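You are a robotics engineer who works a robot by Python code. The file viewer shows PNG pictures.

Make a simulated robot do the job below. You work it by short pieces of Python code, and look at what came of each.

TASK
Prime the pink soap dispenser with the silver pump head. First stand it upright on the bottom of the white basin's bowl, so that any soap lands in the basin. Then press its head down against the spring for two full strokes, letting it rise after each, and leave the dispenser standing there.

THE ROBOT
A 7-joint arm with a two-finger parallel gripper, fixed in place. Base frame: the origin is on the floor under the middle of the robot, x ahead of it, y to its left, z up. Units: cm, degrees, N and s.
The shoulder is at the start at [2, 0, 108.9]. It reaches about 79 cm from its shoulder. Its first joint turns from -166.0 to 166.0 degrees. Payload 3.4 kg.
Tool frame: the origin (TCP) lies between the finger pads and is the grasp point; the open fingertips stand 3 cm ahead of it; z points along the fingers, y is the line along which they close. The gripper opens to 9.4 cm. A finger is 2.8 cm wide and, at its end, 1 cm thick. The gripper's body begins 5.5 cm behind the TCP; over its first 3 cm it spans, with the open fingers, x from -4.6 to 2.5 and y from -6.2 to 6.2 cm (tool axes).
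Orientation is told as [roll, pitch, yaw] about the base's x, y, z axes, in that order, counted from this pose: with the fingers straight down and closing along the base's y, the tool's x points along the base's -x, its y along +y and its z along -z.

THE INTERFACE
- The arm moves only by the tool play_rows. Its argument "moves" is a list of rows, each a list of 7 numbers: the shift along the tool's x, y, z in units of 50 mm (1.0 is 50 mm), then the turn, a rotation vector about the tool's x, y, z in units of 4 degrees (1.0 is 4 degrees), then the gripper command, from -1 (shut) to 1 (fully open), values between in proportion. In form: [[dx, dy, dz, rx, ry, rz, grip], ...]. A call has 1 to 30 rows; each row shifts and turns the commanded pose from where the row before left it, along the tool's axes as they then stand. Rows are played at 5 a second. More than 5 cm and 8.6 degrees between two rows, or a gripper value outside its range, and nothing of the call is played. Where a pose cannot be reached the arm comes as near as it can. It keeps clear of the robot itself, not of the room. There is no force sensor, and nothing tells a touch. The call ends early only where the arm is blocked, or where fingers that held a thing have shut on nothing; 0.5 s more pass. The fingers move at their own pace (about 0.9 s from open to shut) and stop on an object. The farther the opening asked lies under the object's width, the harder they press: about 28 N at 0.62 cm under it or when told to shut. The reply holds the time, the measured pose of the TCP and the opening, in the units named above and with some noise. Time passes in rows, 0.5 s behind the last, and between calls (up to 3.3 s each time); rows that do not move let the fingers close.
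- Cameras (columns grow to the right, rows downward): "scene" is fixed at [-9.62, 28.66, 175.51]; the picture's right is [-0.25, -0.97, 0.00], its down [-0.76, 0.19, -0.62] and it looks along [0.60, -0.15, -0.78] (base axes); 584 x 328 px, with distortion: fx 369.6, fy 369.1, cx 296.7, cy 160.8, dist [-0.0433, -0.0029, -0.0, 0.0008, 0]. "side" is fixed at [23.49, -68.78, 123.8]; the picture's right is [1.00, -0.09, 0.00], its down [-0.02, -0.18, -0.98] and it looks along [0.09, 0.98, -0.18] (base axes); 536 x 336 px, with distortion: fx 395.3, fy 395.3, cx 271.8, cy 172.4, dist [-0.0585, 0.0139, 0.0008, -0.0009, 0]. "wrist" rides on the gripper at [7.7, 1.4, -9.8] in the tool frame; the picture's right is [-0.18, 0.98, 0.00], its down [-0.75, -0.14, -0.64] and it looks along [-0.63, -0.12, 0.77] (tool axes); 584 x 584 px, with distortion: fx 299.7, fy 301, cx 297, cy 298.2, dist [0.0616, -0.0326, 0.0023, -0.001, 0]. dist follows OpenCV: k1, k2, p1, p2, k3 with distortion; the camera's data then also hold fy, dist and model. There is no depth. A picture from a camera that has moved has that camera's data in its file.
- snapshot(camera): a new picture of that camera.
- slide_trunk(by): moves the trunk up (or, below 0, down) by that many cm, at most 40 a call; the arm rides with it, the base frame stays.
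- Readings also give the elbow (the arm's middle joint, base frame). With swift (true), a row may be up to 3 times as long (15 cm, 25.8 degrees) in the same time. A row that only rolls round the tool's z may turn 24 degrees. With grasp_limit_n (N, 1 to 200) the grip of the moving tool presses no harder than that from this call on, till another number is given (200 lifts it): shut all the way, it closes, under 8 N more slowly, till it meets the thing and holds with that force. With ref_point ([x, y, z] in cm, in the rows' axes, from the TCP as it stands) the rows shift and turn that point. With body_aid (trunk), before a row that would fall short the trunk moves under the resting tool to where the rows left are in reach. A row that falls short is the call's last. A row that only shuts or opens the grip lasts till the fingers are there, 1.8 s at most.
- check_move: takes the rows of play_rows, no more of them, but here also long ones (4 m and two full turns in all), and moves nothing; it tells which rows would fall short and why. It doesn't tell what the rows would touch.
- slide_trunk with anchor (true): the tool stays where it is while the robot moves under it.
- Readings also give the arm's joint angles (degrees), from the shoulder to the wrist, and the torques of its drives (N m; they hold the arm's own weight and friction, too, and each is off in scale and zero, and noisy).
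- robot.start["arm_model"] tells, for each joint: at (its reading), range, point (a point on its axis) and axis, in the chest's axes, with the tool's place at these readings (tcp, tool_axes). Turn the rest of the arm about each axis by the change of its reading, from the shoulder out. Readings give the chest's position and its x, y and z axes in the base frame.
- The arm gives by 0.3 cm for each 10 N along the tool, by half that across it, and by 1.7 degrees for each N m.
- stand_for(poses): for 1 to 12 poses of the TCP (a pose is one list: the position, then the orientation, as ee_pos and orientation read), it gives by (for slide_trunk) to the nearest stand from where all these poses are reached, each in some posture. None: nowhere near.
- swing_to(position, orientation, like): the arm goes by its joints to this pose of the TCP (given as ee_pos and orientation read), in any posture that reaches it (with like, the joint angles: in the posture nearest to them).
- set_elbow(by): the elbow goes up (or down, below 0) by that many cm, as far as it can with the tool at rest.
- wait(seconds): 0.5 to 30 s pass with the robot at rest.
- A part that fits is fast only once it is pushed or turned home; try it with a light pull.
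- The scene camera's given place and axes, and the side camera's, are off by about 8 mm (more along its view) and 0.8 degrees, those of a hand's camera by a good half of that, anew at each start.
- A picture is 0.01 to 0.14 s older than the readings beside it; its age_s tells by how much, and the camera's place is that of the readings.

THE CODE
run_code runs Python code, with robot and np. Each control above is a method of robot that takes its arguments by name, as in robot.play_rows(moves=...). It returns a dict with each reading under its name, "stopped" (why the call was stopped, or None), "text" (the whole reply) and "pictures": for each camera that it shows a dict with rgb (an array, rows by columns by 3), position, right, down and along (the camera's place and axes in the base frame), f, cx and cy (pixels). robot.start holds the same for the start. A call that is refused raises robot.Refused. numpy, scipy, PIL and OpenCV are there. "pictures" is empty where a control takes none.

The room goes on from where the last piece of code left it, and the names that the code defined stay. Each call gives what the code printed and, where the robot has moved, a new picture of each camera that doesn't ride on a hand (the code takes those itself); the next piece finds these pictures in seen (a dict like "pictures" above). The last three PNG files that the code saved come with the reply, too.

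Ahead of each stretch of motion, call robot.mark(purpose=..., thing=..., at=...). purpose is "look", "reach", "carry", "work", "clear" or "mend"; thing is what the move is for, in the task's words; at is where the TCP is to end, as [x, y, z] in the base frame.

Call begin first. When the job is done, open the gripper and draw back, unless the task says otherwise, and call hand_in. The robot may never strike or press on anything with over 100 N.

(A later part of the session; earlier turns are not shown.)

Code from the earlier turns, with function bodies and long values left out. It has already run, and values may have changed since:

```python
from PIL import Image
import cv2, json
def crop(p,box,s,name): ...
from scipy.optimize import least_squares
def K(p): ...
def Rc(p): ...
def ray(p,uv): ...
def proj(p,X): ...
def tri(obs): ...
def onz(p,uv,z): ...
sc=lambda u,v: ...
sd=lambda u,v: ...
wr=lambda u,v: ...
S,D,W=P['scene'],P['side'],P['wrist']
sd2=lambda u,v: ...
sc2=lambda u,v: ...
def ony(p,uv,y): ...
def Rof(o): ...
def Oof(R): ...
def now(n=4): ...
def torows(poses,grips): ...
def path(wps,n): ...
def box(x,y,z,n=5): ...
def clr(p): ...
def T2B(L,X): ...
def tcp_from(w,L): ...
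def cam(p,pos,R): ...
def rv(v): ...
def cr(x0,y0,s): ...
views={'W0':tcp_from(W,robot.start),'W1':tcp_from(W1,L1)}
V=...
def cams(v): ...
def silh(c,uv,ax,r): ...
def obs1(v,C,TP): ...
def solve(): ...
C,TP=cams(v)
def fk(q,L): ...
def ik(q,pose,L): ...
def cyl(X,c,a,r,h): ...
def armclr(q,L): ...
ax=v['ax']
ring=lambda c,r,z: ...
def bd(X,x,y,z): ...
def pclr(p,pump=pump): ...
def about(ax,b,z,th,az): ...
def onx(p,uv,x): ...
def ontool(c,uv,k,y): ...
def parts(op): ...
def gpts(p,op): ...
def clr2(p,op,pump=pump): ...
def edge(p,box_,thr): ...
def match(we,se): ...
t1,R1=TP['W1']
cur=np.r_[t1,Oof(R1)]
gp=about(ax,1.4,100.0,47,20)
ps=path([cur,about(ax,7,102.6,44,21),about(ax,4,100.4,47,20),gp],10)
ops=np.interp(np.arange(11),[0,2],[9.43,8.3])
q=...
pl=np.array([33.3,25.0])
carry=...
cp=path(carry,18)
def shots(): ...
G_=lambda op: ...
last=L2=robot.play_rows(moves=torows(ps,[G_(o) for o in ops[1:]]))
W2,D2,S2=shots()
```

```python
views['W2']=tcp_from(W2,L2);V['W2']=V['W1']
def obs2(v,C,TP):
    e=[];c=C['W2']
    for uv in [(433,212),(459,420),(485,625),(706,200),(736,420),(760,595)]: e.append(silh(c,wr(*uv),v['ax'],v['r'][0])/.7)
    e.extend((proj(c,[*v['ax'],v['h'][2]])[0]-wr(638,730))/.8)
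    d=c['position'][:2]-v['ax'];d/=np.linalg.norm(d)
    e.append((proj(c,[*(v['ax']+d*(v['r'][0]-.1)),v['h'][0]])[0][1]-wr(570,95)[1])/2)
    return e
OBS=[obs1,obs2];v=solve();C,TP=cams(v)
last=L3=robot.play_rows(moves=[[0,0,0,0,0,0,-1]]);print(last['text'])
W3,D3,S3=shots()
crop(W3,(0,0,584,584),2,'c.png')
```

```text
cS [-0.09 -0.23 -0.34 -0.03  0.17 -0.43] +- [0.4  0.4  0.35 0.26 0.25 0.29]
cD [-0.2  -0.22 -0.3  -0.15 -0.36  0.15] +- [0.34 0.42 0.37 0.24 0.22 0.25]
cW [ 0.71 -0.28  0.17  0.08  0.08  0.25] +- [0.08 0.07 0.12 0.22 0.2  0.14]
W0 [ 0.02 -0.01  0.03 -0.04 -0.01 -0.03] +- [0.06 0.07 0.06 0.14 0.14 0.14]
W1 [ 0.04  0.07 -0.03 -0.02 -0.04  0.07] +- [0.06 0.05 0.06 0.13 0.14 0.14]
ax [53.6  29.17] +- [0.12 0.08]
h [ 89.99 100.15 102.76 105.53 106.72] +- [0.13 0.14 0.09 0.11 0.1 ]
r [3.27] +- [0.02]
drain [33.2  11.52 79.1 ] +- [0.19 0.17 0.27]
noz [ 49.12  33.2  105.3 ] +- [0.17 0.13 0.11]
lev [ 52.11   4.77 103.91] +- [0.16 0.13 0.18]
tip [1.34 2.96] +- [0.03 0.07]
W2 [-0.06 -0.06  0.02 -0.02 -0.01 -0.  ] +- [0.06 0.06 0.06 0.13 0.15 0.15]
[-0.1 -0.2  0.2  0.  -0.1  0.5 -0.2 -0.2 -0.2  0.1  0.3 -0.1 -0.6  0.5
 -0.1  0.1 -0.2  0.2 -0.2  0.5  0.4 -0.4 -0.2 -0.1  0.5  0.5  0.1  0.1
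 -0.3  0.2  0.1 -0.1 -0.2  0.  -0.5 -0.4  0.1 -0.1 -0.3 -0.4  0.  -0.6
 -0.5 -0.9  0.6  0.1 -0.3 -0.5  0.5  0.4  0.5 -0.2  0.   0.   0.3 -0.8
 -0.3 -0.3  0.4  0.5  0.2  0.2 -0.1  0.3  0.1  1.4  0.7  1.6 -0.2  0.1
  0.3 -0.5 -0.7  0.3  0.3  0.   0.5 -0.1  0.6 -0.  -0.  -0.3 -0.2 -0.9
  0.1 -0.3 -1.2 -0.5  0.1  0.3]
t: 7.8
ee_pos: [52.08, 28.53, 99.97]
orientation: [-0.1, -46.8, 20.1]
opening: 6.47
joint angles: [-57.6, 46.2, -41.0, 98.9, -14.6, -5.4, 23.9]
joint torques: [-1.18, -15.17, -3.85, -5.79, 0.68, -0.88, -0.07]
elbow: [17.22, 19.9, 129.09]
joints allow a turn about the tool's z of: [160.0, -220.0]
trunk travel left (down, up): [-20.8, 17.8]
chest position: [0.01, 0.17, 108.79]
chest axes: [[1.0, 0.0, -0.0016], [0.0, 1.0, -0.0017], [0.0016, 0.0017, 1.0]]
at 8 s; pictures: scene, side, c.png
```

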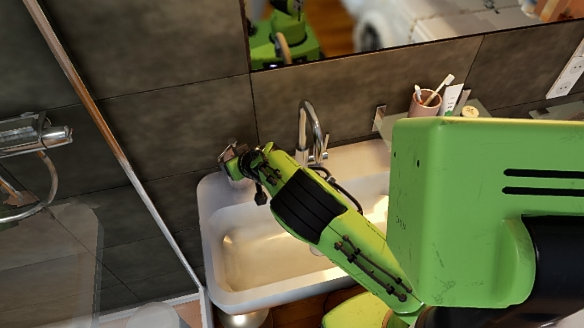

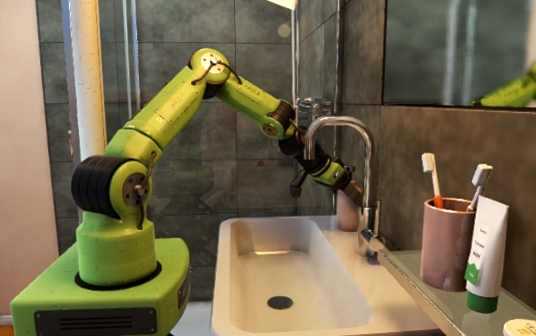

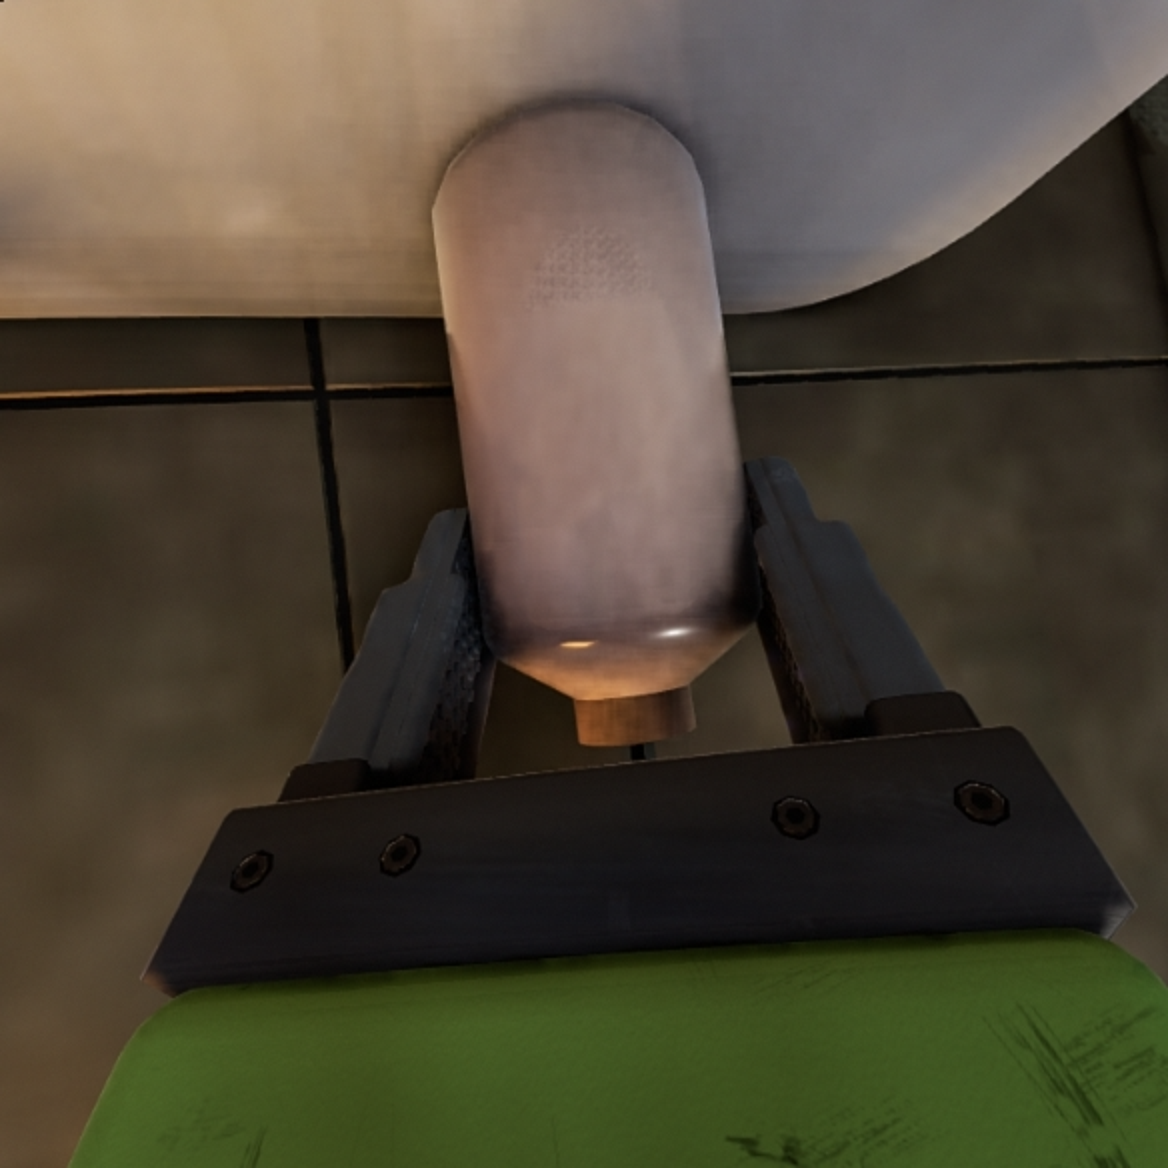

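```python
cur=np.array([52.07,28.57,99.92,0,-47,20])
pl=np.array([33.4,24.5]);b=1.6
carry=[cur,about(ax+[-.6,0.1],b,102.5,47,20),about([44,28],b,103,47,27),about([36,25.8],b,101,47,52),about(pl,b,95.5,47,68),about(pl,b,91.5,47,70)]
cp=path(carry,18);rows=torows(cp,-1)
print(np.linalg.norm(np.array(rows)[:,3:6],axis=1).max()*4)
robot.mark(purpose='carry',thing='pink soap dispenser',at=[float(x) for x in about(pl,b,88.9,47,70)[:3]])
last=L4=robot.play_rows(moves=rows);print(last['text'],cp[-1])
cur=cp[-1]
W4,D4,S4=shots()
crop(W4,(0,0,584,584),2,'c.png');crop(D4,(190,140,370,320),6,'b.png')
```

```text
7.404028693607996
t: 11.9
ee_pos: [32.85, 23.01, 91.64]
orientation: [-0.2, -46.8, 70.0]
opening: 6.46
joint angles: [-27.3, 47.7, -29.3, 141.2, -66.5, -21.4, -75.9]
joint torques: [-0.63, -13.55, -0.97, -1.12, -2.49, -0.37, -0.07]
elbow: [25.85, 10.22, 128.23]
joints allow a turn about the tool's z of: [250.0, -90.0]
trunk travel left (down, up): [-20.8, 17.8]
chest position: [0.02, 0.13, 108.77]
chest axes: [[1.0, 0.0, -0.0017], [0.0, 1.0, -0.0014], [0.0017, 0.0014, 1.0]] [ 32.85  23.    91.5    0.   -47.    70.  ]
at 12 s; pictures: scene, side, c.png, b.png
```

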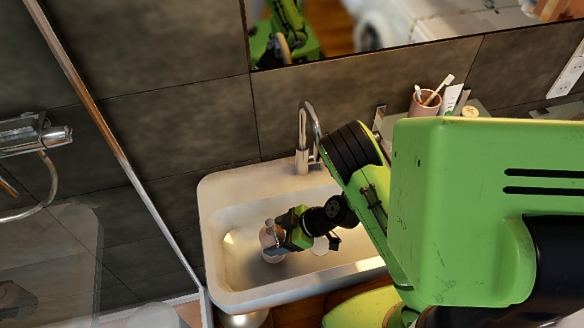

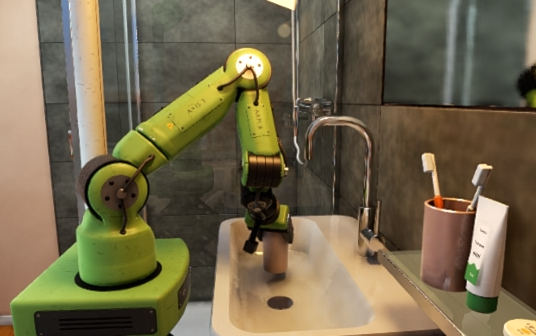

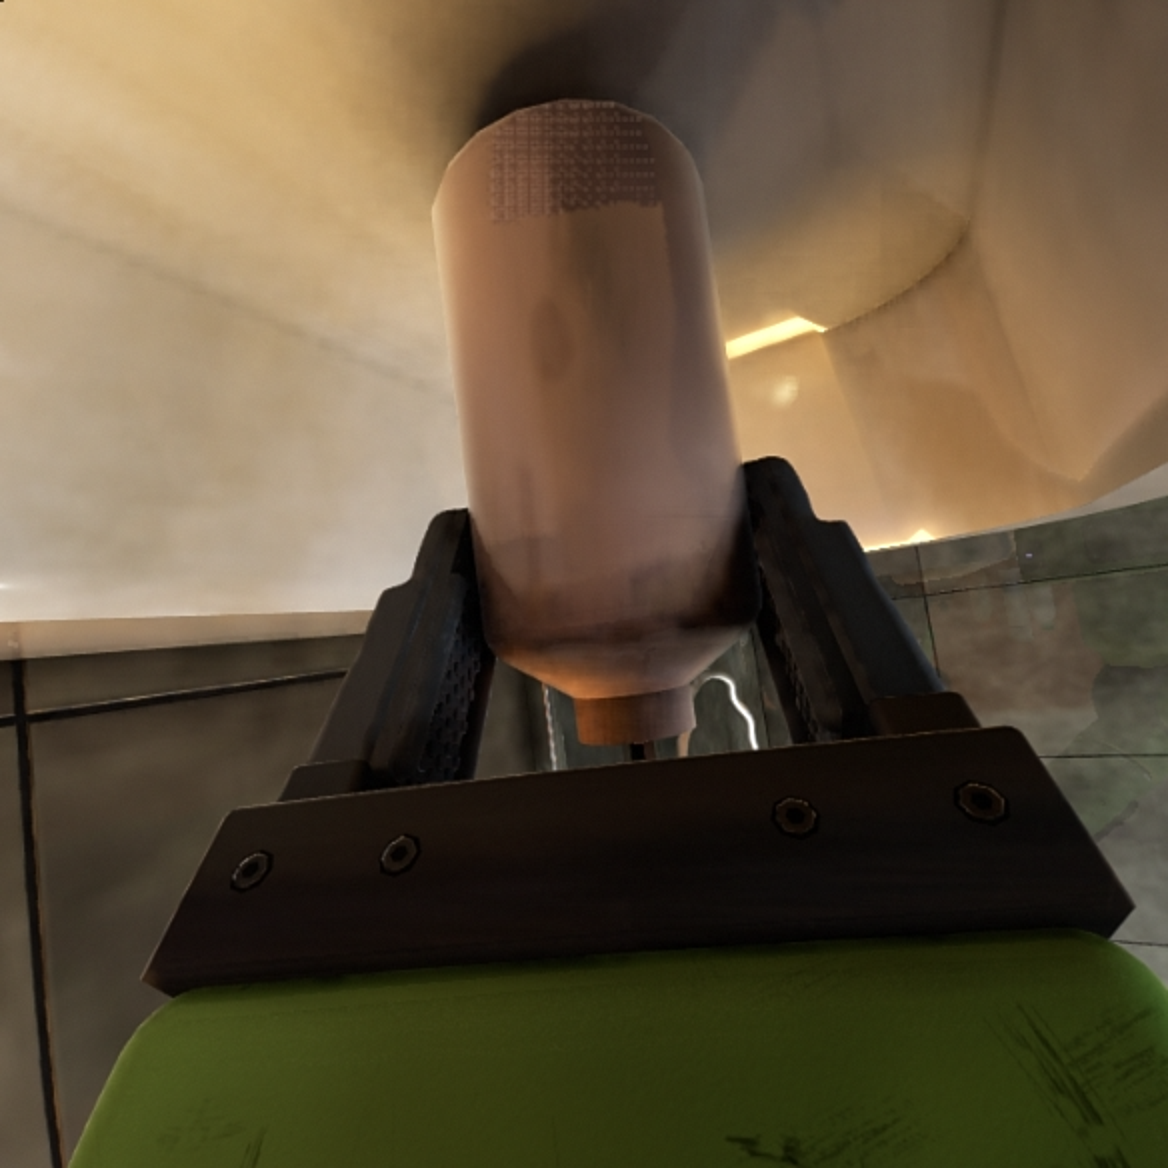

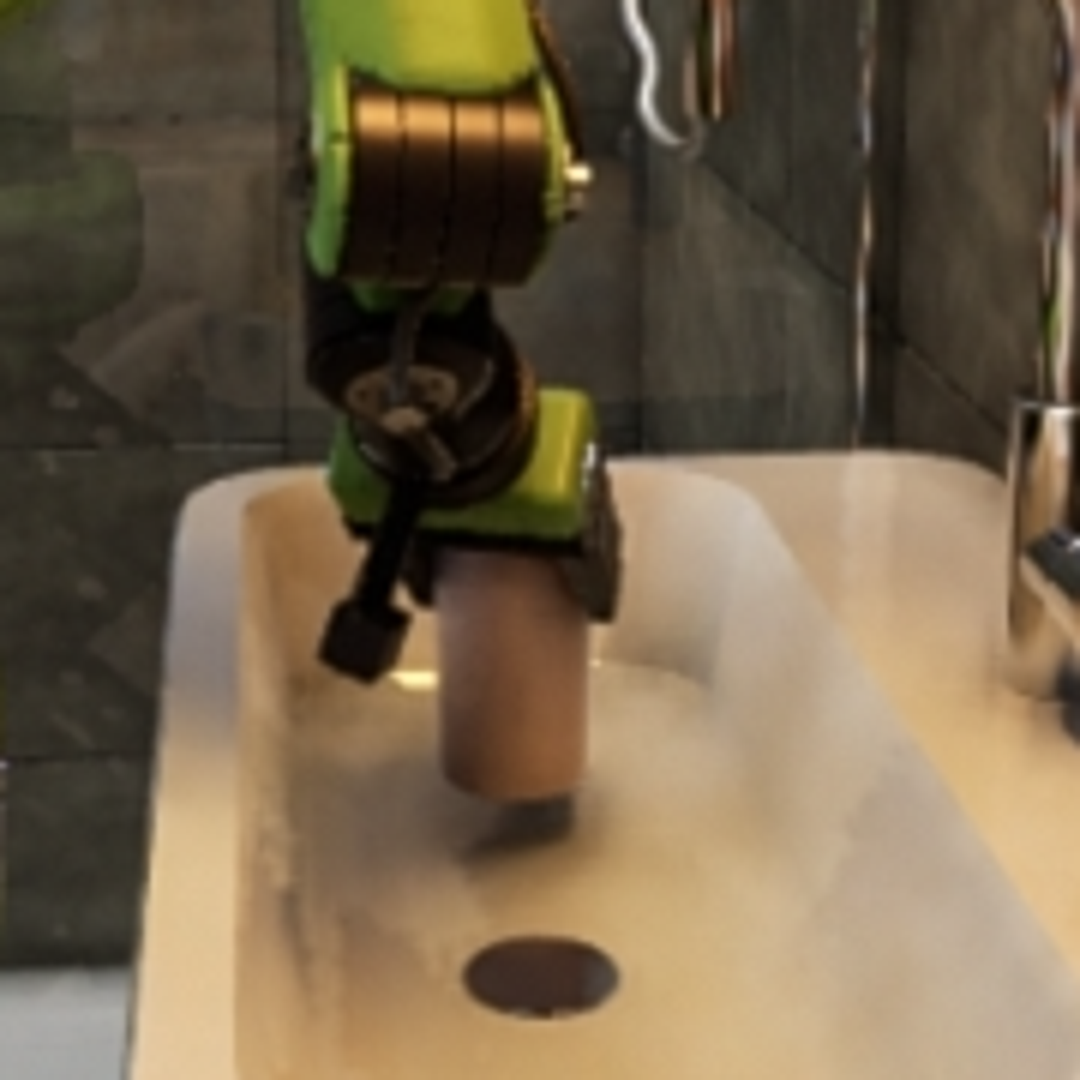

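```python
views['W4']=tcp_from(W4,L4);C,TP=cams(v)
print(TP['W4'][0])
for z in (78.5,79,80,81):
    print(z,'back',[onz(C['W4'],wr(*uv),z)[:2] for uv in [(20,212),(220,297),(420,385)]],[onz(C['W0'],wr(*uv),z)[:2] for uv in [(420,380),(890,290)]])
    print(z,'front',[onz(C['W4'],wr(*uv),z)[:2] for uv in [(1001,10),(975,200)]],[onz(C['W0'],wr(*uv),z)[:2] for uv in [(330,133),(500,88)]])
    print(z,'end',[onz(C['W4'],wr(*uv),z)[:2] for uv in [(825,331),(730,357)]],[onz(C['W0'],wr(*uv),z)[:2] for uv in [(978,45),(950,232)]],onz(C['D'],sd(222,608),z)[:2],onz(C['D'],sd(360,602),z)[:2])
```

```text
[32.87 23.08 91.66]
78.5 back [array([47.51, 19.35]), array([47.5 , 24.85]), array([47.53, 34.71])] [array([ 44.52, -12.05]), array([44.64, 34.25])]
78.5 front [array([23.43, 29.06]), array([23.37, 37.23])] [array([ 24.43, -11.77]), array([24.21,  2.56])]
78.5 end [array([29.17, 44.02]), array([33.82, 43.31])] [array([28.3 , 38.65]), array([40.8 , 38.77])] [29.46 43.39] [39.98 43.66]
79 back [array([46.77, 19.07]), array([46.76, 24.36]), array([46.79, 33.86])] [array([ 44.36, -11.87]), array([44.48, 34.05])]
79 front [array([23.58, 28.42]), array([23.52, 36.28])] [array([ 24.44, -11.59]), array([24.22,  2.62])]
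79 end [array([29.1 , 42.82]), array([33.58, 42.14])] [array([28.27, 38.42]), array([40.68, 38.54])] [29.39 42.14] [39.8  42.41]
80 back [array([45.29, 18.49]), array([45.28, 23.38]), array([45.31, 32.15])] [array([ 44.05, -11.51]), array([44.17, 33.67])]
80 front [array([23.87, 27.13]), array([23.82, 34.39])] [array([ 24.45, -11.23]), array([24.23,  2.75])]
80 end [array([28.97, 40.43]), array([33.11, 39.8 ])] [array([28.22, 37.96]), array([40.43, 38.08])] [29.26 39.64] [39.42 39.9 ]
81 back [array([43.81, 17.91]), array([43.8, 22.4]), array([43.83, 30.45])] [array([ 43.74, -11.15]), array([43.85, 33.28])]
81 front [array([24.16, 25.83]), array([24.11, 32.5 ])] [array([ 24.46, -10.88]), array([24.25,  2.87])]
81 end [array([28.84, 38.04]), array([32.64, 37.46])] [array([28.17, 37.51]), array([40.18, 37.62])] [29.12 37.15] [39.05 37.4 ]
at 12 s; pictures: none, as the robot has not moved
```

```python
def rect(c,img,z,s=18):
    ys=np.arange(42,-19,-1/s);xs=np.arange(46,22,-1/s)
    Y,X=np.meshgrid(ys,xs);PP=np.c_[X.ravel(),Y.ravel(),np.full(X.size,z)]
    uv=proj(c,PP);d=(PP-c['position']);cs=d@c['along']/np.linalg.norm(d,axis=1);uv[cs<.55]=-10
    uv=uv.reshape(*X.shape,2).astype('float32')
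    o=cv2.remap(np.asarray(img['rgb']).astype('uint8'),uv[...,0],uv[...,1],cv2.INTER_CUBIC)
    return o
def enh(o,g=2.2):
    o=o.astype(float);m=o[o.sum(2)>0].mean();o=np.clip((o-m)*g+140,0,255).astype('uint8').copy()
    for y in range(-15,41,5): cv2.putText(o,str(y),(int((42-y)*18)-8,12),0,.4,(255,0,0),1)
    for x in range(25,46,5): cv2.putText(o,str(x),(0,int((46-x)*18)+4),0,.4,(255,0,0),1)
    return o
Image.fromarray(np.vstack([enh(rect(C['W0'],W,79.3)),enh(rect(C['S'],S,79.3)),enh(rect(C['D'],D,79.3),3)])).save('a.png')
g=np.asarray(W4['rgb'])[0:260].astype(float).mean(2);g=np.log(cv2.GaussianBlur(g,(0,0),1.3)+5);g=np.clip(128+(g-cv2.GaussianBlur(g,(0,0),7))*1800,0,255)
Image.fromarray(g.astype('uint8')).resize((1168,520),Image.BICUBIC).save('c.png')
```

```text
at 12 s; pictures: a.png, c.png
```

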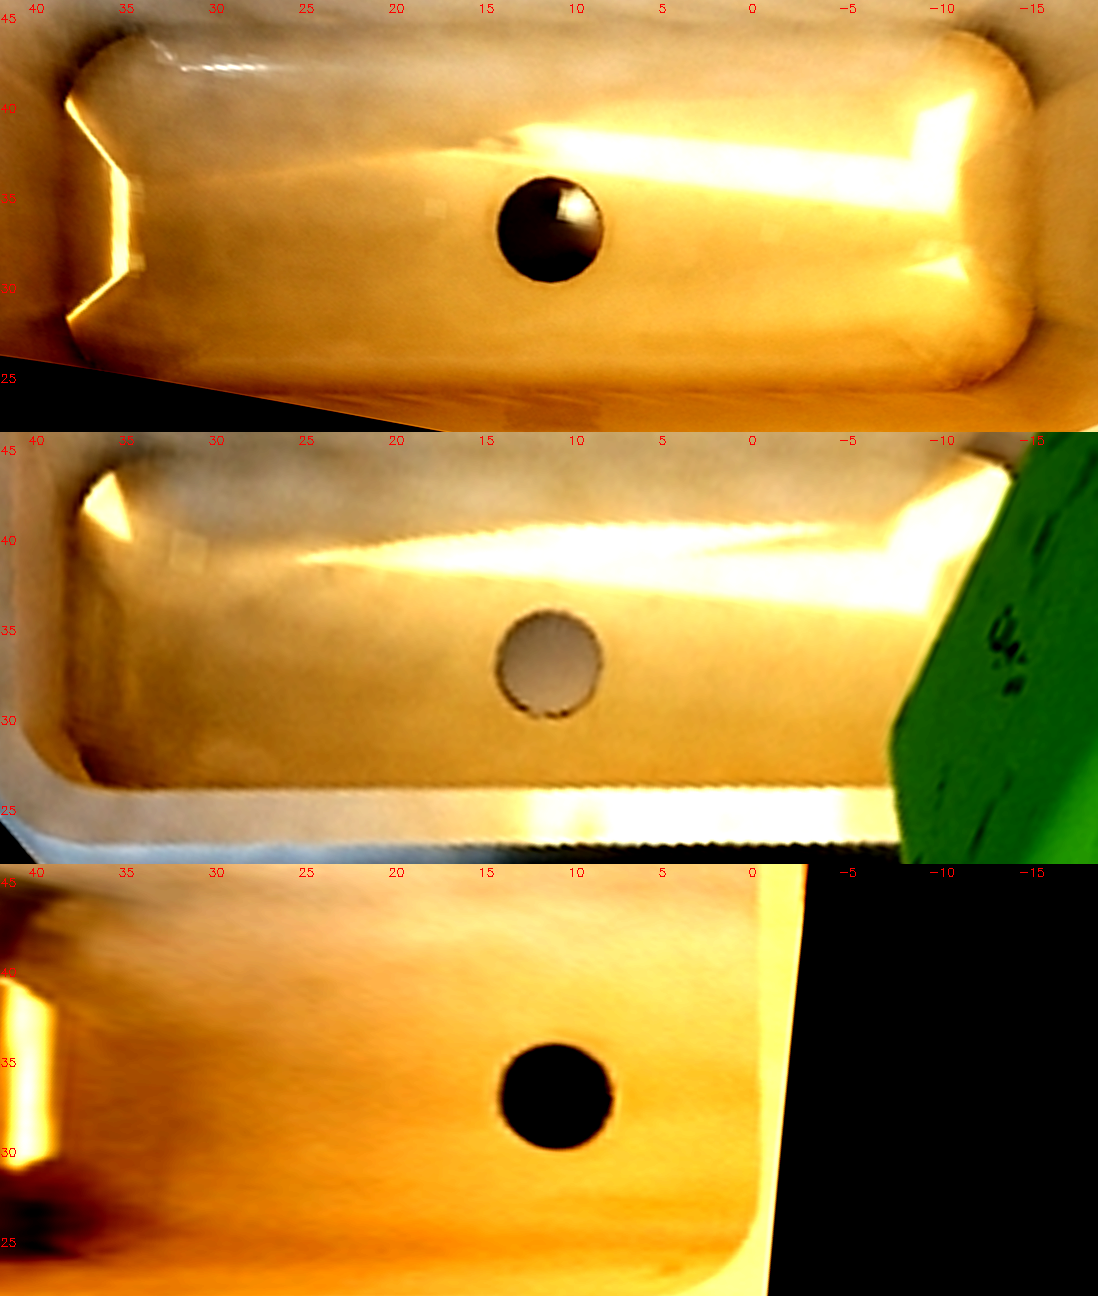

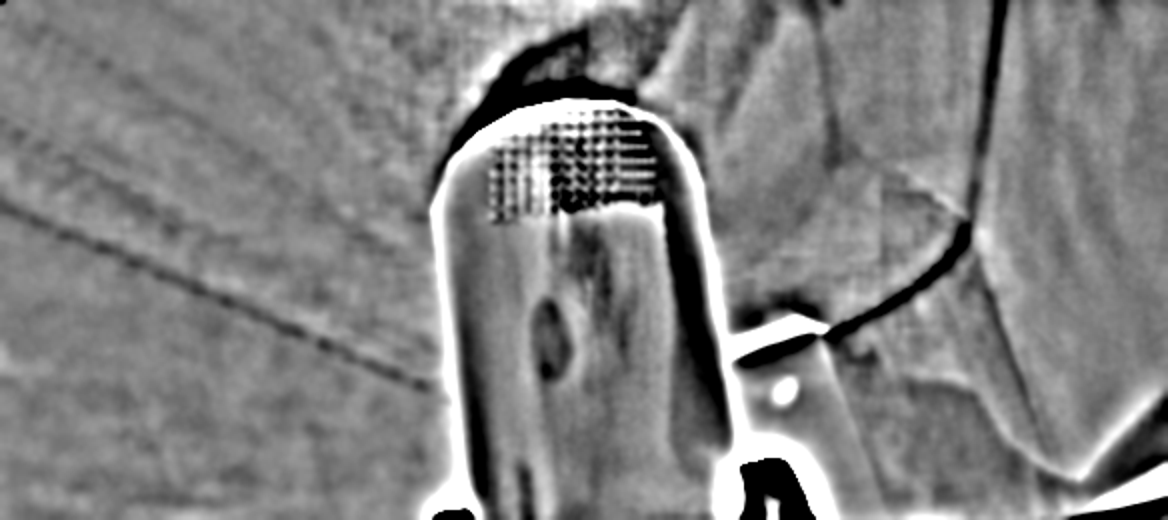

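```python
cur=np.array([32.87,23.05,91.65,0,-47,70])
pl=np.array([33.8,24.0])
tg=about(pl,b,89.2,47,70)
cp=path([cur,about(pl,b,90.3,47,70),tg],6)
last=L5=robot.play_rows(moves=torows(cp,-1));print(last['text'],tg)
cur=tg
W5,D5,S5=shots();print(tcp_from(W5,L5)[0])
crop(W5,(0,0,584,584),2,'c.png');crop(D5,(190,140,370,320),6,'b.png')
```

```text
t: 13.6
ee_pos: [33.14, 22.49, 89.08]
orientation: [-0.1, -47.1, 69.8]
opening: 6.46
joint angles: [-24.0, 53.6, -26.9, 139.7, -68.8, -23.8, -80.7]
joint torques: [-0.83, -14.63, -0.58, -0.46, -2.39, -0.37, 0.02]
elbow: [28.1, 9.55, 125.49]
joints allow a turn about the tool's z of: [250.0, -90.0]
trunk travel left (down, up): [-20.8, 17.8]
chest position: [0.17, 0.22, 108.84]
chest axes: [[1.0, 0.0, -0.0018], [0.0, 1.0, -0.0013], [0.0018, 0.0013, 1.0]] [ 33.25  22.5   89.2    0.   -47.    70.  ]
[33.26 22.51 89.09]
at 14 s; pictures: scene, side, c.png, b.png
```

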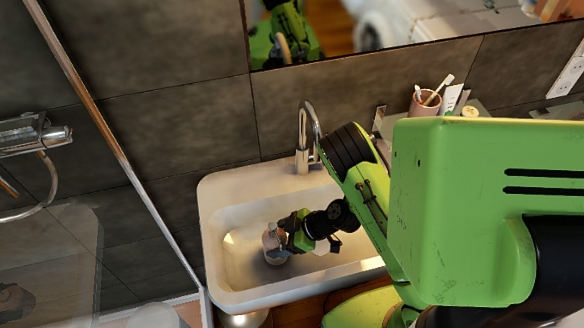

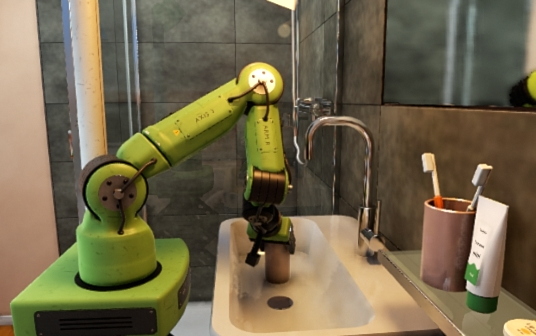

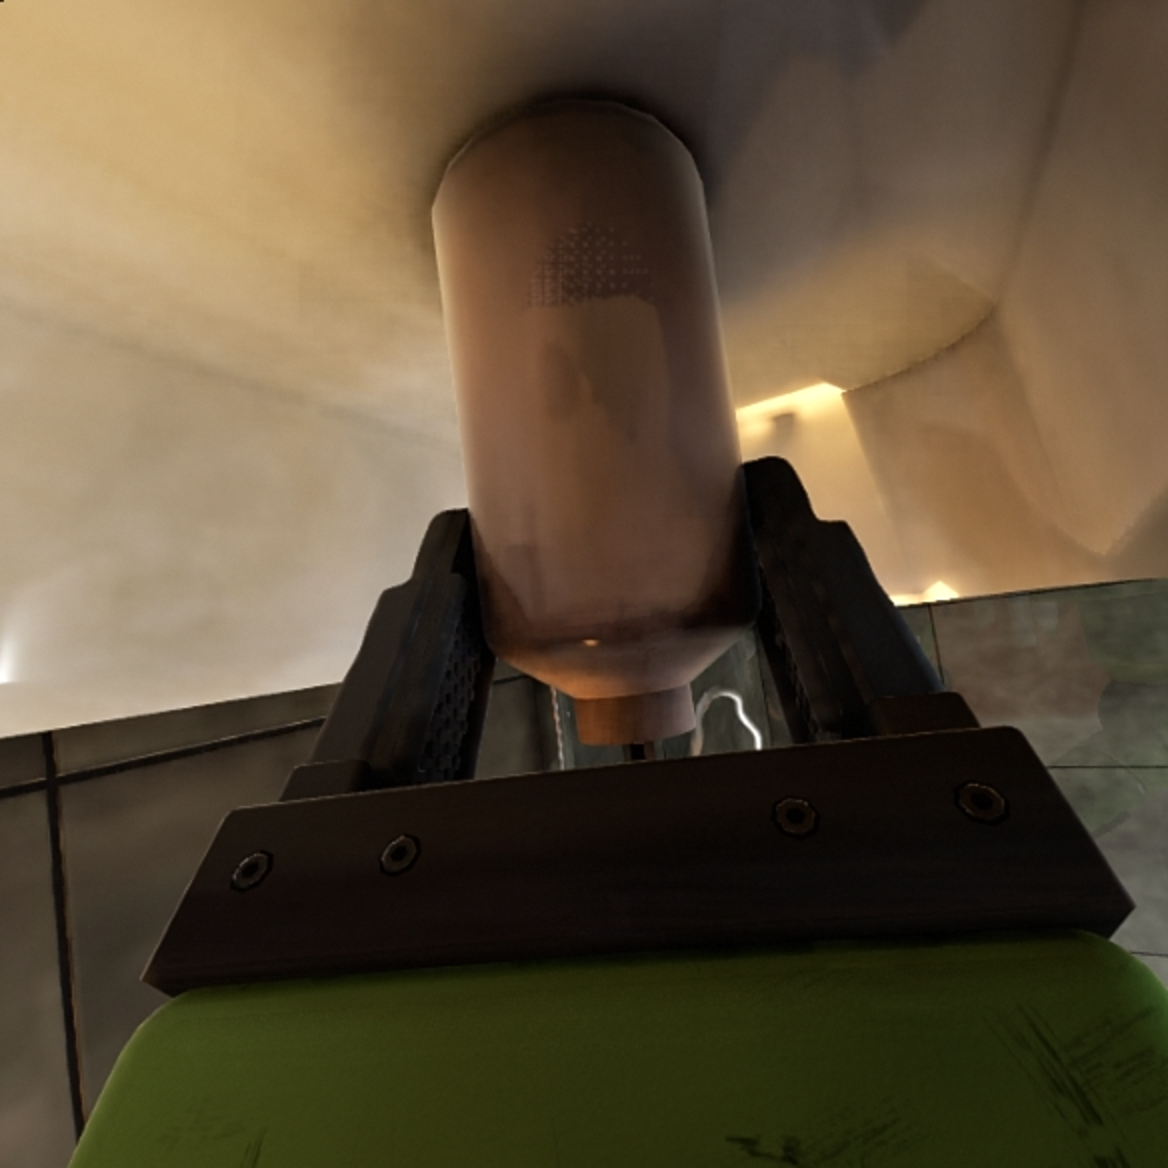

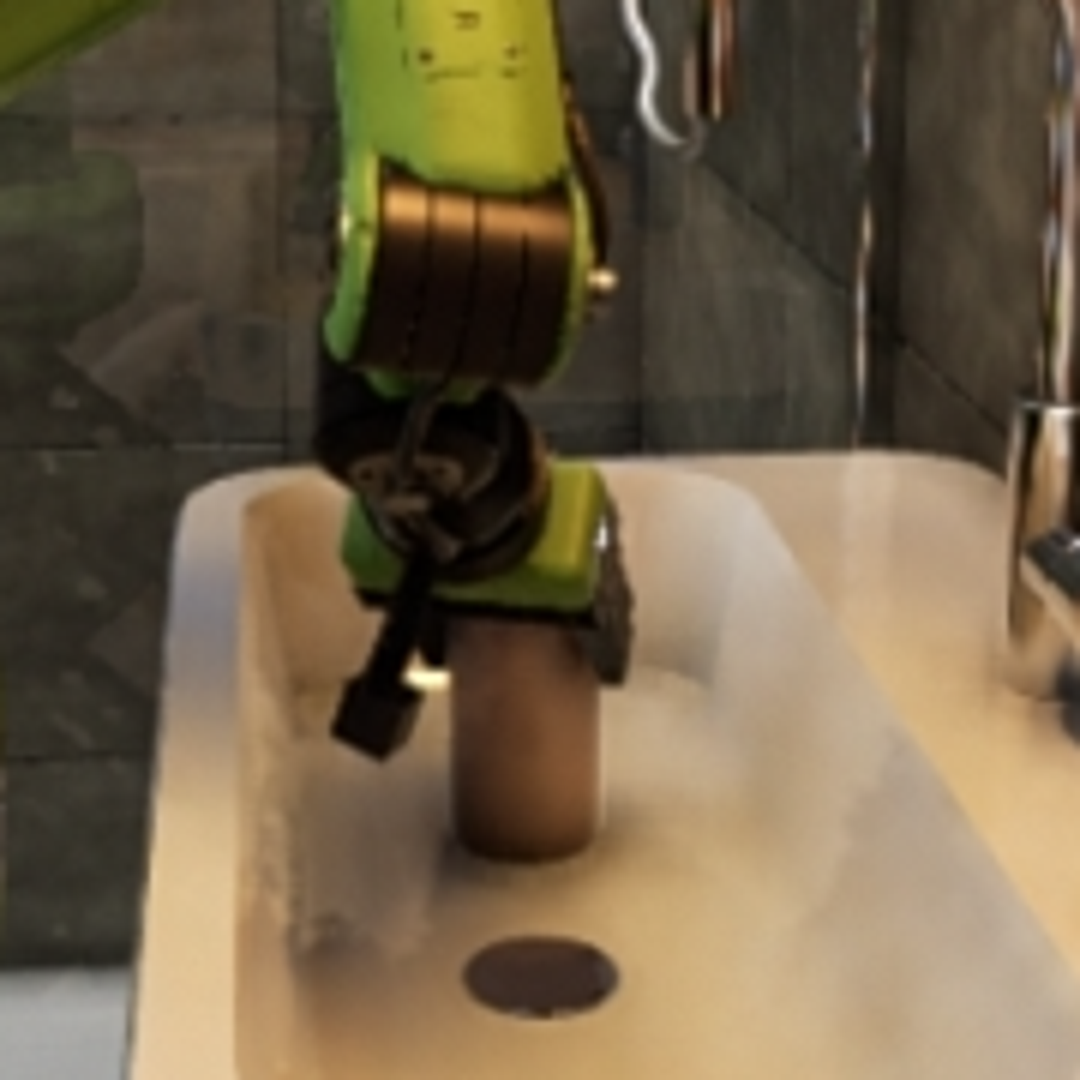

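```python
tg=cur+[0,0,-.4,0,0,0]
last=L6=robot.play_rows(moves=torows(np.linspace(cur,tg,3),-1));print(last['text'],tg)
cur=tg
W6,D6,S6=shots();print(tcp_from(W6,L6)[0])
crop(W6,(0,0,584,584),2,'c.png')
```

```text
t: 14.1
ee_pos: [33.11, 22.45, 89.03]
orientation: [0.0, -47.1, 69.8]
opening: 6.46
joint angles: [-24.0, 53.7, -26.9, 139.5, -68.8, -23.8, -80.5]
joint torques: [0.02, -10.24, -1.35, -0.73, -0.82, -0.04, -0.07]
elbow: [28.06, 10.05, 125.68]
joints allow a turn about the tool's z of: [250.0, -90.0]
trunk travel left (down, up): [-20.8, 17.8]
chest position: [0.08, 0.01, 108.81]
chest axes: [[1.0, 0.0, -0.0008], [0.0, 1.0, -0.0009], [0.0008, 0.0009, 1.0]] [ 33.25  22.5   88.8    0.   -47.    70.  ]
[33.22 22.47 89.05]
at 14 s; pictures: scene, side, c.png
```

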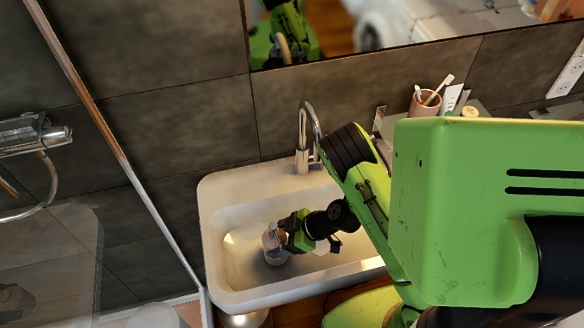

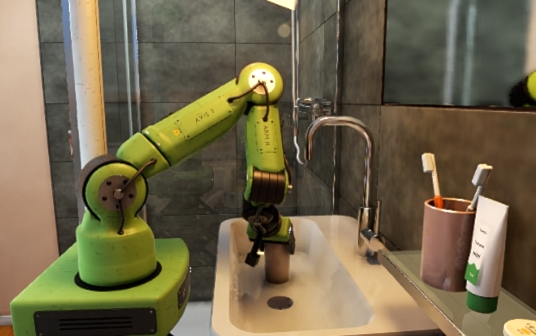

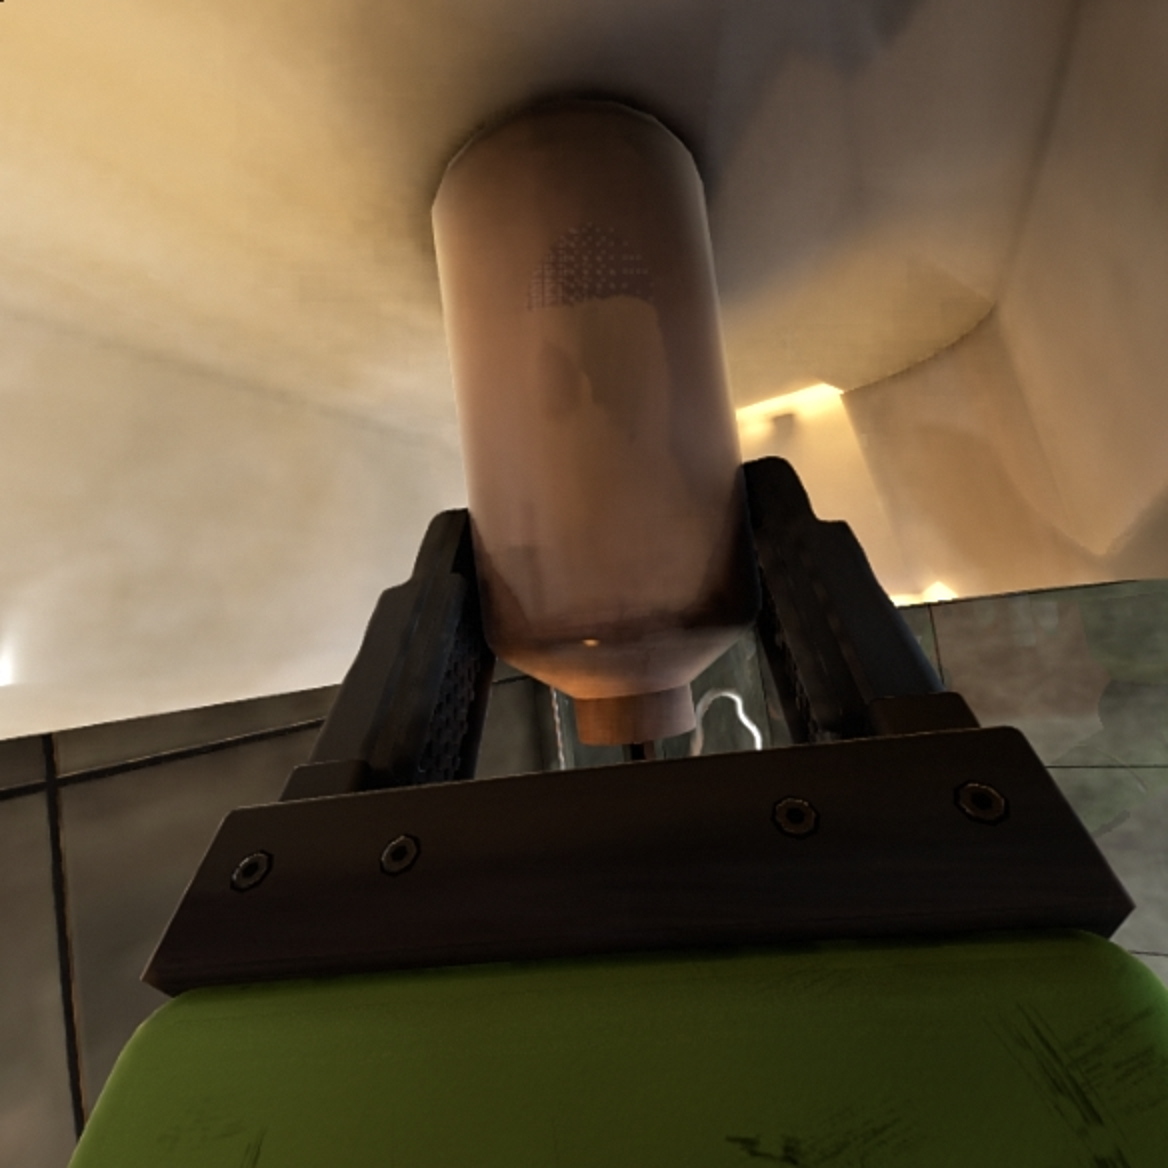

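```python
robot.mark(purpose='clear',thing='pink soap dispenser',at=[33.2,22.5,89.0])
tg=cur+[0,0,.2,0,0,0]
last=L7=robot.play_rows(moves=torows([cur,tg,tg],G_(8.4)));print(last['text'])
W7,D7,S7=shots();views['W7']=tcp_from(W7,L7);C,TP=cams(v);print(TP['W7'][0],Oof(TP['W7'][1]))
crop(W7,(0,0,584,584),2,'c.png')
```

```text
t: 14.9
ee_pos: [33.15, 22.65, 88.97]
orientation: [0.2, -46.8, 69.7]
opening: 8.4
joint angles: [-24.1, 53.8, -26.8, 139.6, -68.7, -24.0, -80.5]
joint torques: [-0.24, -12.44, -0.9, -0.43, -1.73, -0.23, -0.07]
elbow: [28.1, 9.8, 125.28]
joints allow a turn about the tool's z of: [250.0, -90.0]
trunk travel left (down, up): [-20.8, 17.8]
chest position: [0.19, 0.12, 108.77]
chest axes: [[1.0, 0.0, -0.0015], [0.0, 1.0, -0.0013], [0.0015, 0.0013, 1.0]]
[33.2  22.62 88.93] [  0.11 -46.83  69.72]
at 15 s; pictures: scene, side, c.png
```

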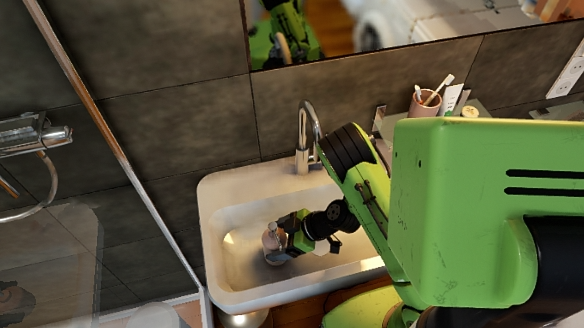

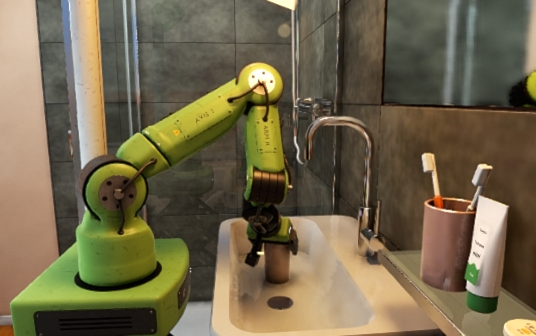

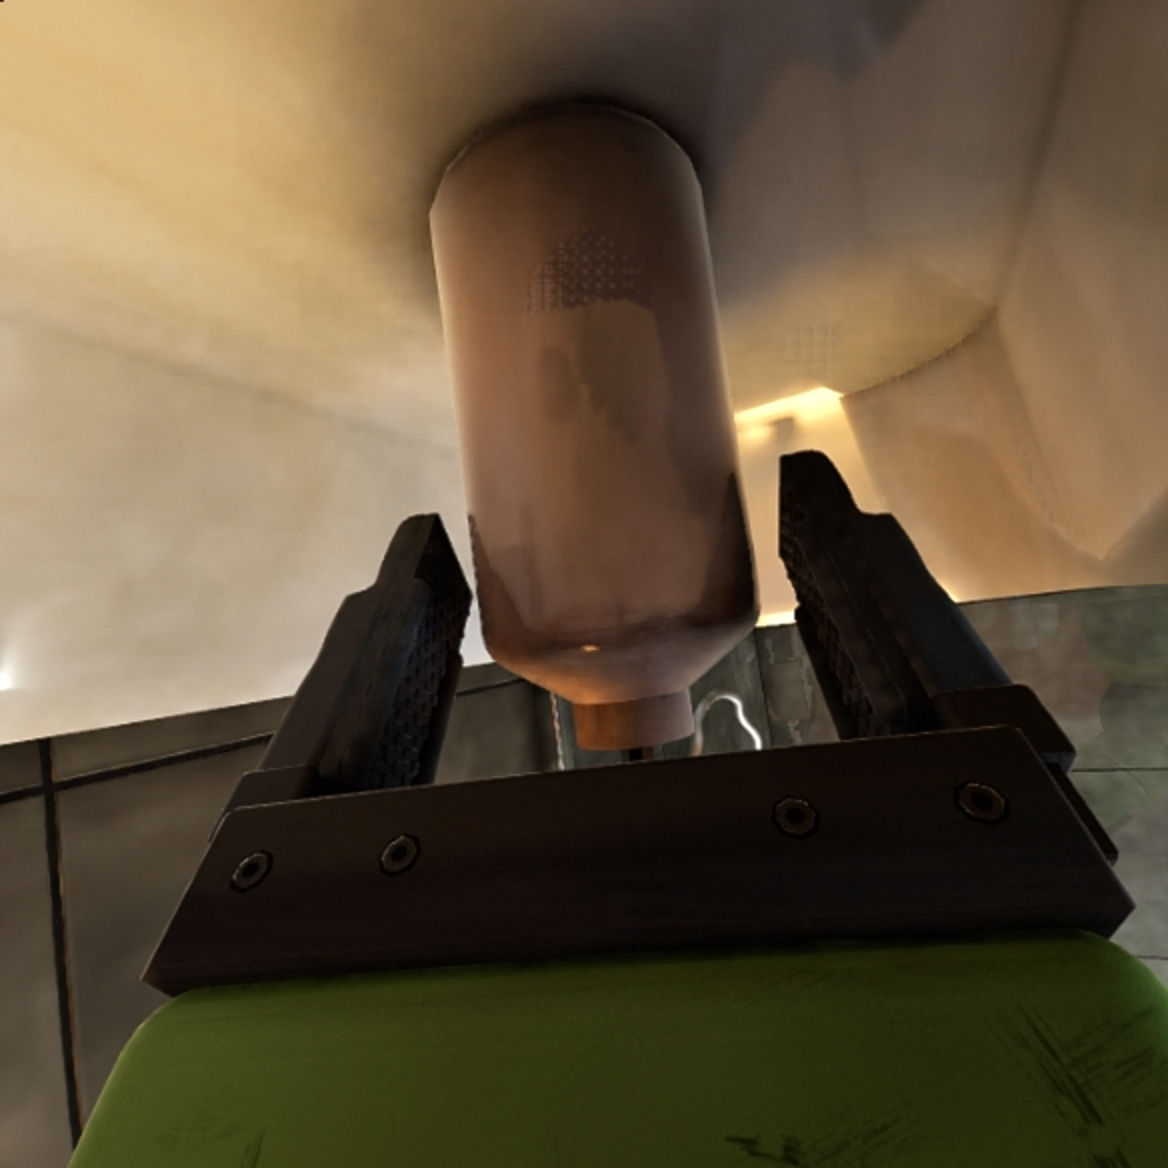

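```python
c=C['W7']
r_=least_squares(lambda a:[silh(c,wr(*uv),a,3.27) for uv in [(430,220),(456,420),(483,630),(703,200),(734,420),(760,605)]],[33.8,24]);print(r_.x,r_.fun)
t2,R2=TP['W2'];t6,R6=tcp_from(W6,L6)
headT=R2.T@(np.array([*v['ax'],v['h'][4]+.1])-t2);nozT=R2.T@(v['noz']+[0,0,.1]-t2)
H=t6+R6@headT;NZ=t6+R6@nozT;print(H,NZ)
ax2=(H[:2]+r_.x)/2;zt=H[2]
pump2=np.concatenate([ring(ax2,1.15,zt),ring(ax2,1.15,zt-1.2),ring(NZ,.35,zt-1.45)]+[ring(ax2+(NZ[:2]-ax2)*s,.35,z) for s in np.linspace(0,1,12) for z in (zt-.8,zt-.1)]+[ring(ax2,3.27,zt-z) for z in (6.5,7.5,8.5,9.5)])
t7,R7=TP['W7'];cur=np.r_[t7,Oof(R7)]
hov=about(ax2,0,zt+3+1.8,0,50)
wp=[cur,about(ax2,4.4,89.5,46,70),about(ax2,6.2,93.3,35,68),about(ax2,5.6,98.5,20,61),about(ax2,2.8,101.3,8,54),hov]
ps=path(wp,20);ops=np.interp(np.arange(21),[0,12,17,20],[8.4,8.4,0,0])
q=np.array(last['joint angles'])
for p_,op in zip(ps,ops):
    q=ik(q,p_,last);X=gpts(p_,op);Y=(pump2-p_[:3])@Rof(p_[3:]);m=X[X[:,2]<91]
    print(p_,op.round(1),'pump',round(min(bd(Y,*b_) for o_ in (op,8.4,(op+8.4)/2) for b_ in parts(o_)),2),'tap',clr2(p_,op)[0].round(1),armclr(q,last).min().round(1),'rim',(m[:,0].min()-22.6).round(1) if len(m) else None,q.round(0))
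rows=torows(ps,[G_(o) for o in ops[1:]]);print(np.linalg.norm(np.array(rows)[:,3:6],axis=1).max()*4,robot.check_move(moves=rows)['text'])
```

```text
[33.82 24.17] [ 0.31  0.17 -0.42  0.2   0.2  -0.35]
[33.78 24.   95.91] [27.82 23.2  94.49]
[ 33.2   22.62  88.93   0.11 -46.83  69.72] 8.4 pump 0.64 tap 8.3 5.6 rim 2.1 [-25.  54. -27. 139. -68. -24. -79.]
[ 33.05  22.16  88.94   0.09 -46.81  69.82] 8.4 pump 0.9 tap 8.4 5.9 rim 2.0 [-24.  54. -27. 140. -69. -24. -81.]
[ 32.83  21.48  89.02   0.06 -46.7   69.92] 8.4 pump 0.95 tap 8.5 6.2 rim 1.8 [-22.  54. -27. 141. -69. -23. -83.]
[ 32.57  20.67  89.21   0.02 -46.45  69.98] 8.4 pump 1.0 tap 8.6 6.7 rim 1.5 [-21.  53. -27. 142. -70. -22. -85.]
[ 32.3   19.96  89.5    0.   -46.01  70.  ] 8.4 pump 1.16 tap 8.6 7.2 rim 1.3 [-20.  52. -28. 143. -69. -20. -86.]
[ 32.05  19.38  90.07   0.   -44.61  69.84] 8.4 pump 1.42 tap 8.3 7.3 rim 1.2 [-21.  50. -29. 144. -68. -19. -85.]
[ 31.8   18.83  91.11   0.   -41.58  69.35] 8.4 pump 1.73 tap 7.3 6.9 rim 3.4 [-24.  46. -32. 145. -64. -16. -79.]
[ 31.59  18.43  92.43   0.   -37.58  68.59] 8.4 pump 1.89 tap 6.3 7.0 rim 3.9 [-30.  40. -36. 144. -58. -13. -71.]
[ 31.43  18.35  93.71   0.   -33.83  67.67] 8.4 pump 1.31 tap 5.5 6.4 rim 4.2 [-36.  35. -39. 143. -51.  -8. -63.]
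[ 31.3   18.45  95.04   0.   -30.18  66.27] 8.4 pump 0.55 tap 5.1 5.8 rim None [-42.  31. -41. 141. -45.  -4. -54.]
[ 31.18  18.66  96.42   0.   -26.43  64.44] 8.4 pump 0.0 tap 5.2 5.5 rim None [-48.  27. -43. 138. -39.   2. -45.]
[ 31.1   18.95  97.7    0.   -22.67  62.42] 8.4 pump 0.0 tap 4.9 5.1 rim None [-53.  24. -44. 135. -33.   8. -38.]
[ 31.1   19.3   98.8    0.   -18.96  60.45] 8.4 pump 0.29 tap 4.9 4.5 rim None [-57.  22. -44. 132. -29.  15. -31.]
[ 31.3   19.95  99.91   0.   -15.38  58.36] 6.7 pump 1.1 tap 4.9 4.4 rim None [-60.  22. -44. 127. -26.  22. -25.]
[ 31.65  20.78 100.81   0.   -12.01  56.31] 5.0 pump 1.8 tap 5.1 4.9 rim None [-62.  22. -43. 122. -25.  28. -20.]
[ 32.03  21.58 101.27   0.    -8.96  54.53] 3.4 pump 2.28 tap 5.4 5.6 rim None [-63.  24. -43. 118. -25.  34. -15.]
[ 32.41  22.26 101.29   0.    -6.29  53.1 ] 1.7 pump 2.34 tap 5.7 6.1 rim None [-62.  26. -42. 114. -25.  38. -11.]
[ 32.84  22.88 101.21   0.    -4.04  51.95] 0.0 pump 2.31 tap 6.0 6.4 rim None [-61.  28. -40. 110. -26.  41.  -8.]
[ 33.25  23.41 101.06   0.    -2.23  51.06] 0.0 pump 2.13 tap 6.4 6.7 rim None [-60.  30. -39. 106. -27.  44.  -6.]
[ 33.58  23.82 100.87   0.    -0.88  50.41] 0.0 pump 1.95 tap 6.7 6.9 rim None [-59.  31. -38. 104. -28.  46.  -4.]
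[ 33.8   24.09 100.71   0.     0.    50.  ] 0.0 pump 1.8 tap 7.0 7.1 rim None [-59.  32. -38. 102. -29.  47.  -2.]
4.273912673113634 every row is in reach
at 15 s; pictures: scene, side
```

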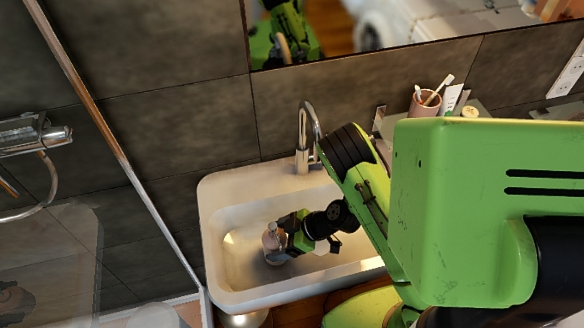

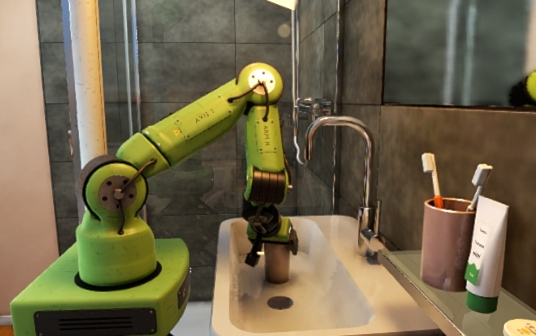

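```python
hov=about(ax2,0,zt+3+1.8,0,60)
wp=[cur,about(ax2,4.4,89.6,45.5,73),about(ax2,7.0,93.3,34,73),about(ax2,6.9,98.5,20,68),about(ax2,3.4,101.4,8,63),hov]
ps=path(wp,18);ops=np.interp(np.arange(19),[0,11,16,18],[8.4,8.4,0,0])
q=np.array(last['joint angles'])
for p_,op in zip(ps,ops):
    q=ik(q,p_,last);X=gpts(p_,op);Y=(pump2-p_[:3])@Rof(p_[3:]);m=X[X[:,2]<91]
    print(p_,op.round(1),'pump',round(min(bd(Y,*b_) for o_ in (op,8.4,(op+8.4)/2) for b_ in parts(o_)),2),'tap',clr2(p_,op)[0].round(1),armclr(q,last).min().round(1),'rim',(m[:,0].min()-22.6).round(1) if len(m) else None,q.round(0))
rows=torows(ps,[G_(o) for o in ops[1:]]);print(np.linalg.norm(np.array(rows)[:,3:6],axis=1).max()*4,robot.check_move(moves=rows)['text'])
```

```text
[ 33.2   22.62  88.93   0.11 -46.83  69.72] 8.4 pump 0.64 tap 8.3 5.6 rim 2.1 [-25.  54. -27. 139. -68. -24. -79.]
[ 33.08  22.11  88.97   0.09 -46.78  70.44] 8.4 pump 0.91 tap 8.3 5.8 rim 2.2 [-24.  54. -27. 139. -69. -23. -81.]
[ 32.89  21.35  89.1    0.05 -46.55  71.55] 8.4 pump 0.96 tap 8.2 6.2 rim 2.3 [-22.  53. -27. 140. -69. -21. -83.]
[ 32.67  20.44  89.36   0.01 -46.01  72.68] 8.4 pump 0.99 tap 8.0 6.6 rim 2.4 [-21.  53. -28. 140. -69. -18. -85.]
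[ 32.43  19.57  89.78   0.   -45.05  73.  ] 8.4 pump 1.27 tap 7.8 6.6 rim 2.3 [-20.  51. -29. 141. -68. -16. -86.]
[ 32.19  18.63  90.63   0.   -42.48  73.  ] 8.4 pump 1.72 tap 7.1 6.2 rim 3.5 [-22.  48. -32. 142. -65. -13. -83.]
[ 31.96  17.78  91.9    0.   -38.35  73.  ] 8.4 pump 2.43 tap 5.9 5.9 rim 3.5 [-26.  42. -35. 142. -60.  -9. -77.]
[ 31.75  17.39  93.32   0.   -33.93  73.  ] 8.4 pump 2.6 tap 4.8 5.8 rim 4.2 [-31.  37. -38. 141. -54.  -4. -69.]
[ 31.54  17.42  94.86   0.   -29.82  72.26] 8.4 pump 1.88 tap 4.2 4.9 rim None [-37.  32. -40. 139. -48.   1. -62.]
[ 31.34  17.5   96.55   0.   -25.59  70.53] 8.4 pump 1.28 tap 4.3 4.5 rim None [-44.  27. -42. 137. -41.   7. -53.]
[ 31.23  17.64  98.08   0.   -21.37  68.56] 8.4 pump 1.18 tap 3.9 4.3 rim None [-49.  24. -43. 134. -35.  13. -46.]
[ 31.29  18.04  99.35   0.   -17.28  66.91] 8.4 pump 1.35 tap 3.7 3.8 rim None [-54.  22. -43. 130. -30.  20. -39.]
[ 31.61  19.14 100.54   0.   -13.39  65.25] 6.7 pump 2.0 tap 3.8 3.4 rim None [-57.  21. -43. 125. -27.  27. -32.]
[ 32.02  20.41 101.27   0.    -9.88  63.76] 5.0 pump 2.43 tap 4.1 4.3 rim None [-59.  23. -42. 119. -26.  33. -27.]
[ 32.41  21.44 101.39   0.    -6.85  62.55] 3.4 pump 2.44 tap 4.7 5.2 rim None [-60.  25. -41. 115. -26.  37. -22.]
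[ 32.84  22.35 101.32   0.    -4.34  61.59] 1.7 pump 2.41 tap 5.4 5.8 rim None [-60.  27. -39. 111. -26.  41. -19.]
[ 33.25  23.11 101.14   0.    -2.36  60.85] 0.0 pump 2.22 tap 6.1 6.4 rim None [-59.  29. -38. 107. -27.  44. -16.]
[ 33.58  23.7  100.91   0.    -0.91  60.33] 0.0 pump 1.99 tap 6.7 6.8 rim None [-59.  31. -37. 104. -28.  46. -14.]
[ 33.8   24.09 100.71   0.    -0.    60.  ] 0.0 pump 1.8 tap 7.1 7.1 rim None [-58.  32. -37. 102. -28.  47. -13.]
4.655141367590612 every row is in reach
at 15 s; pictures: scene, side
```

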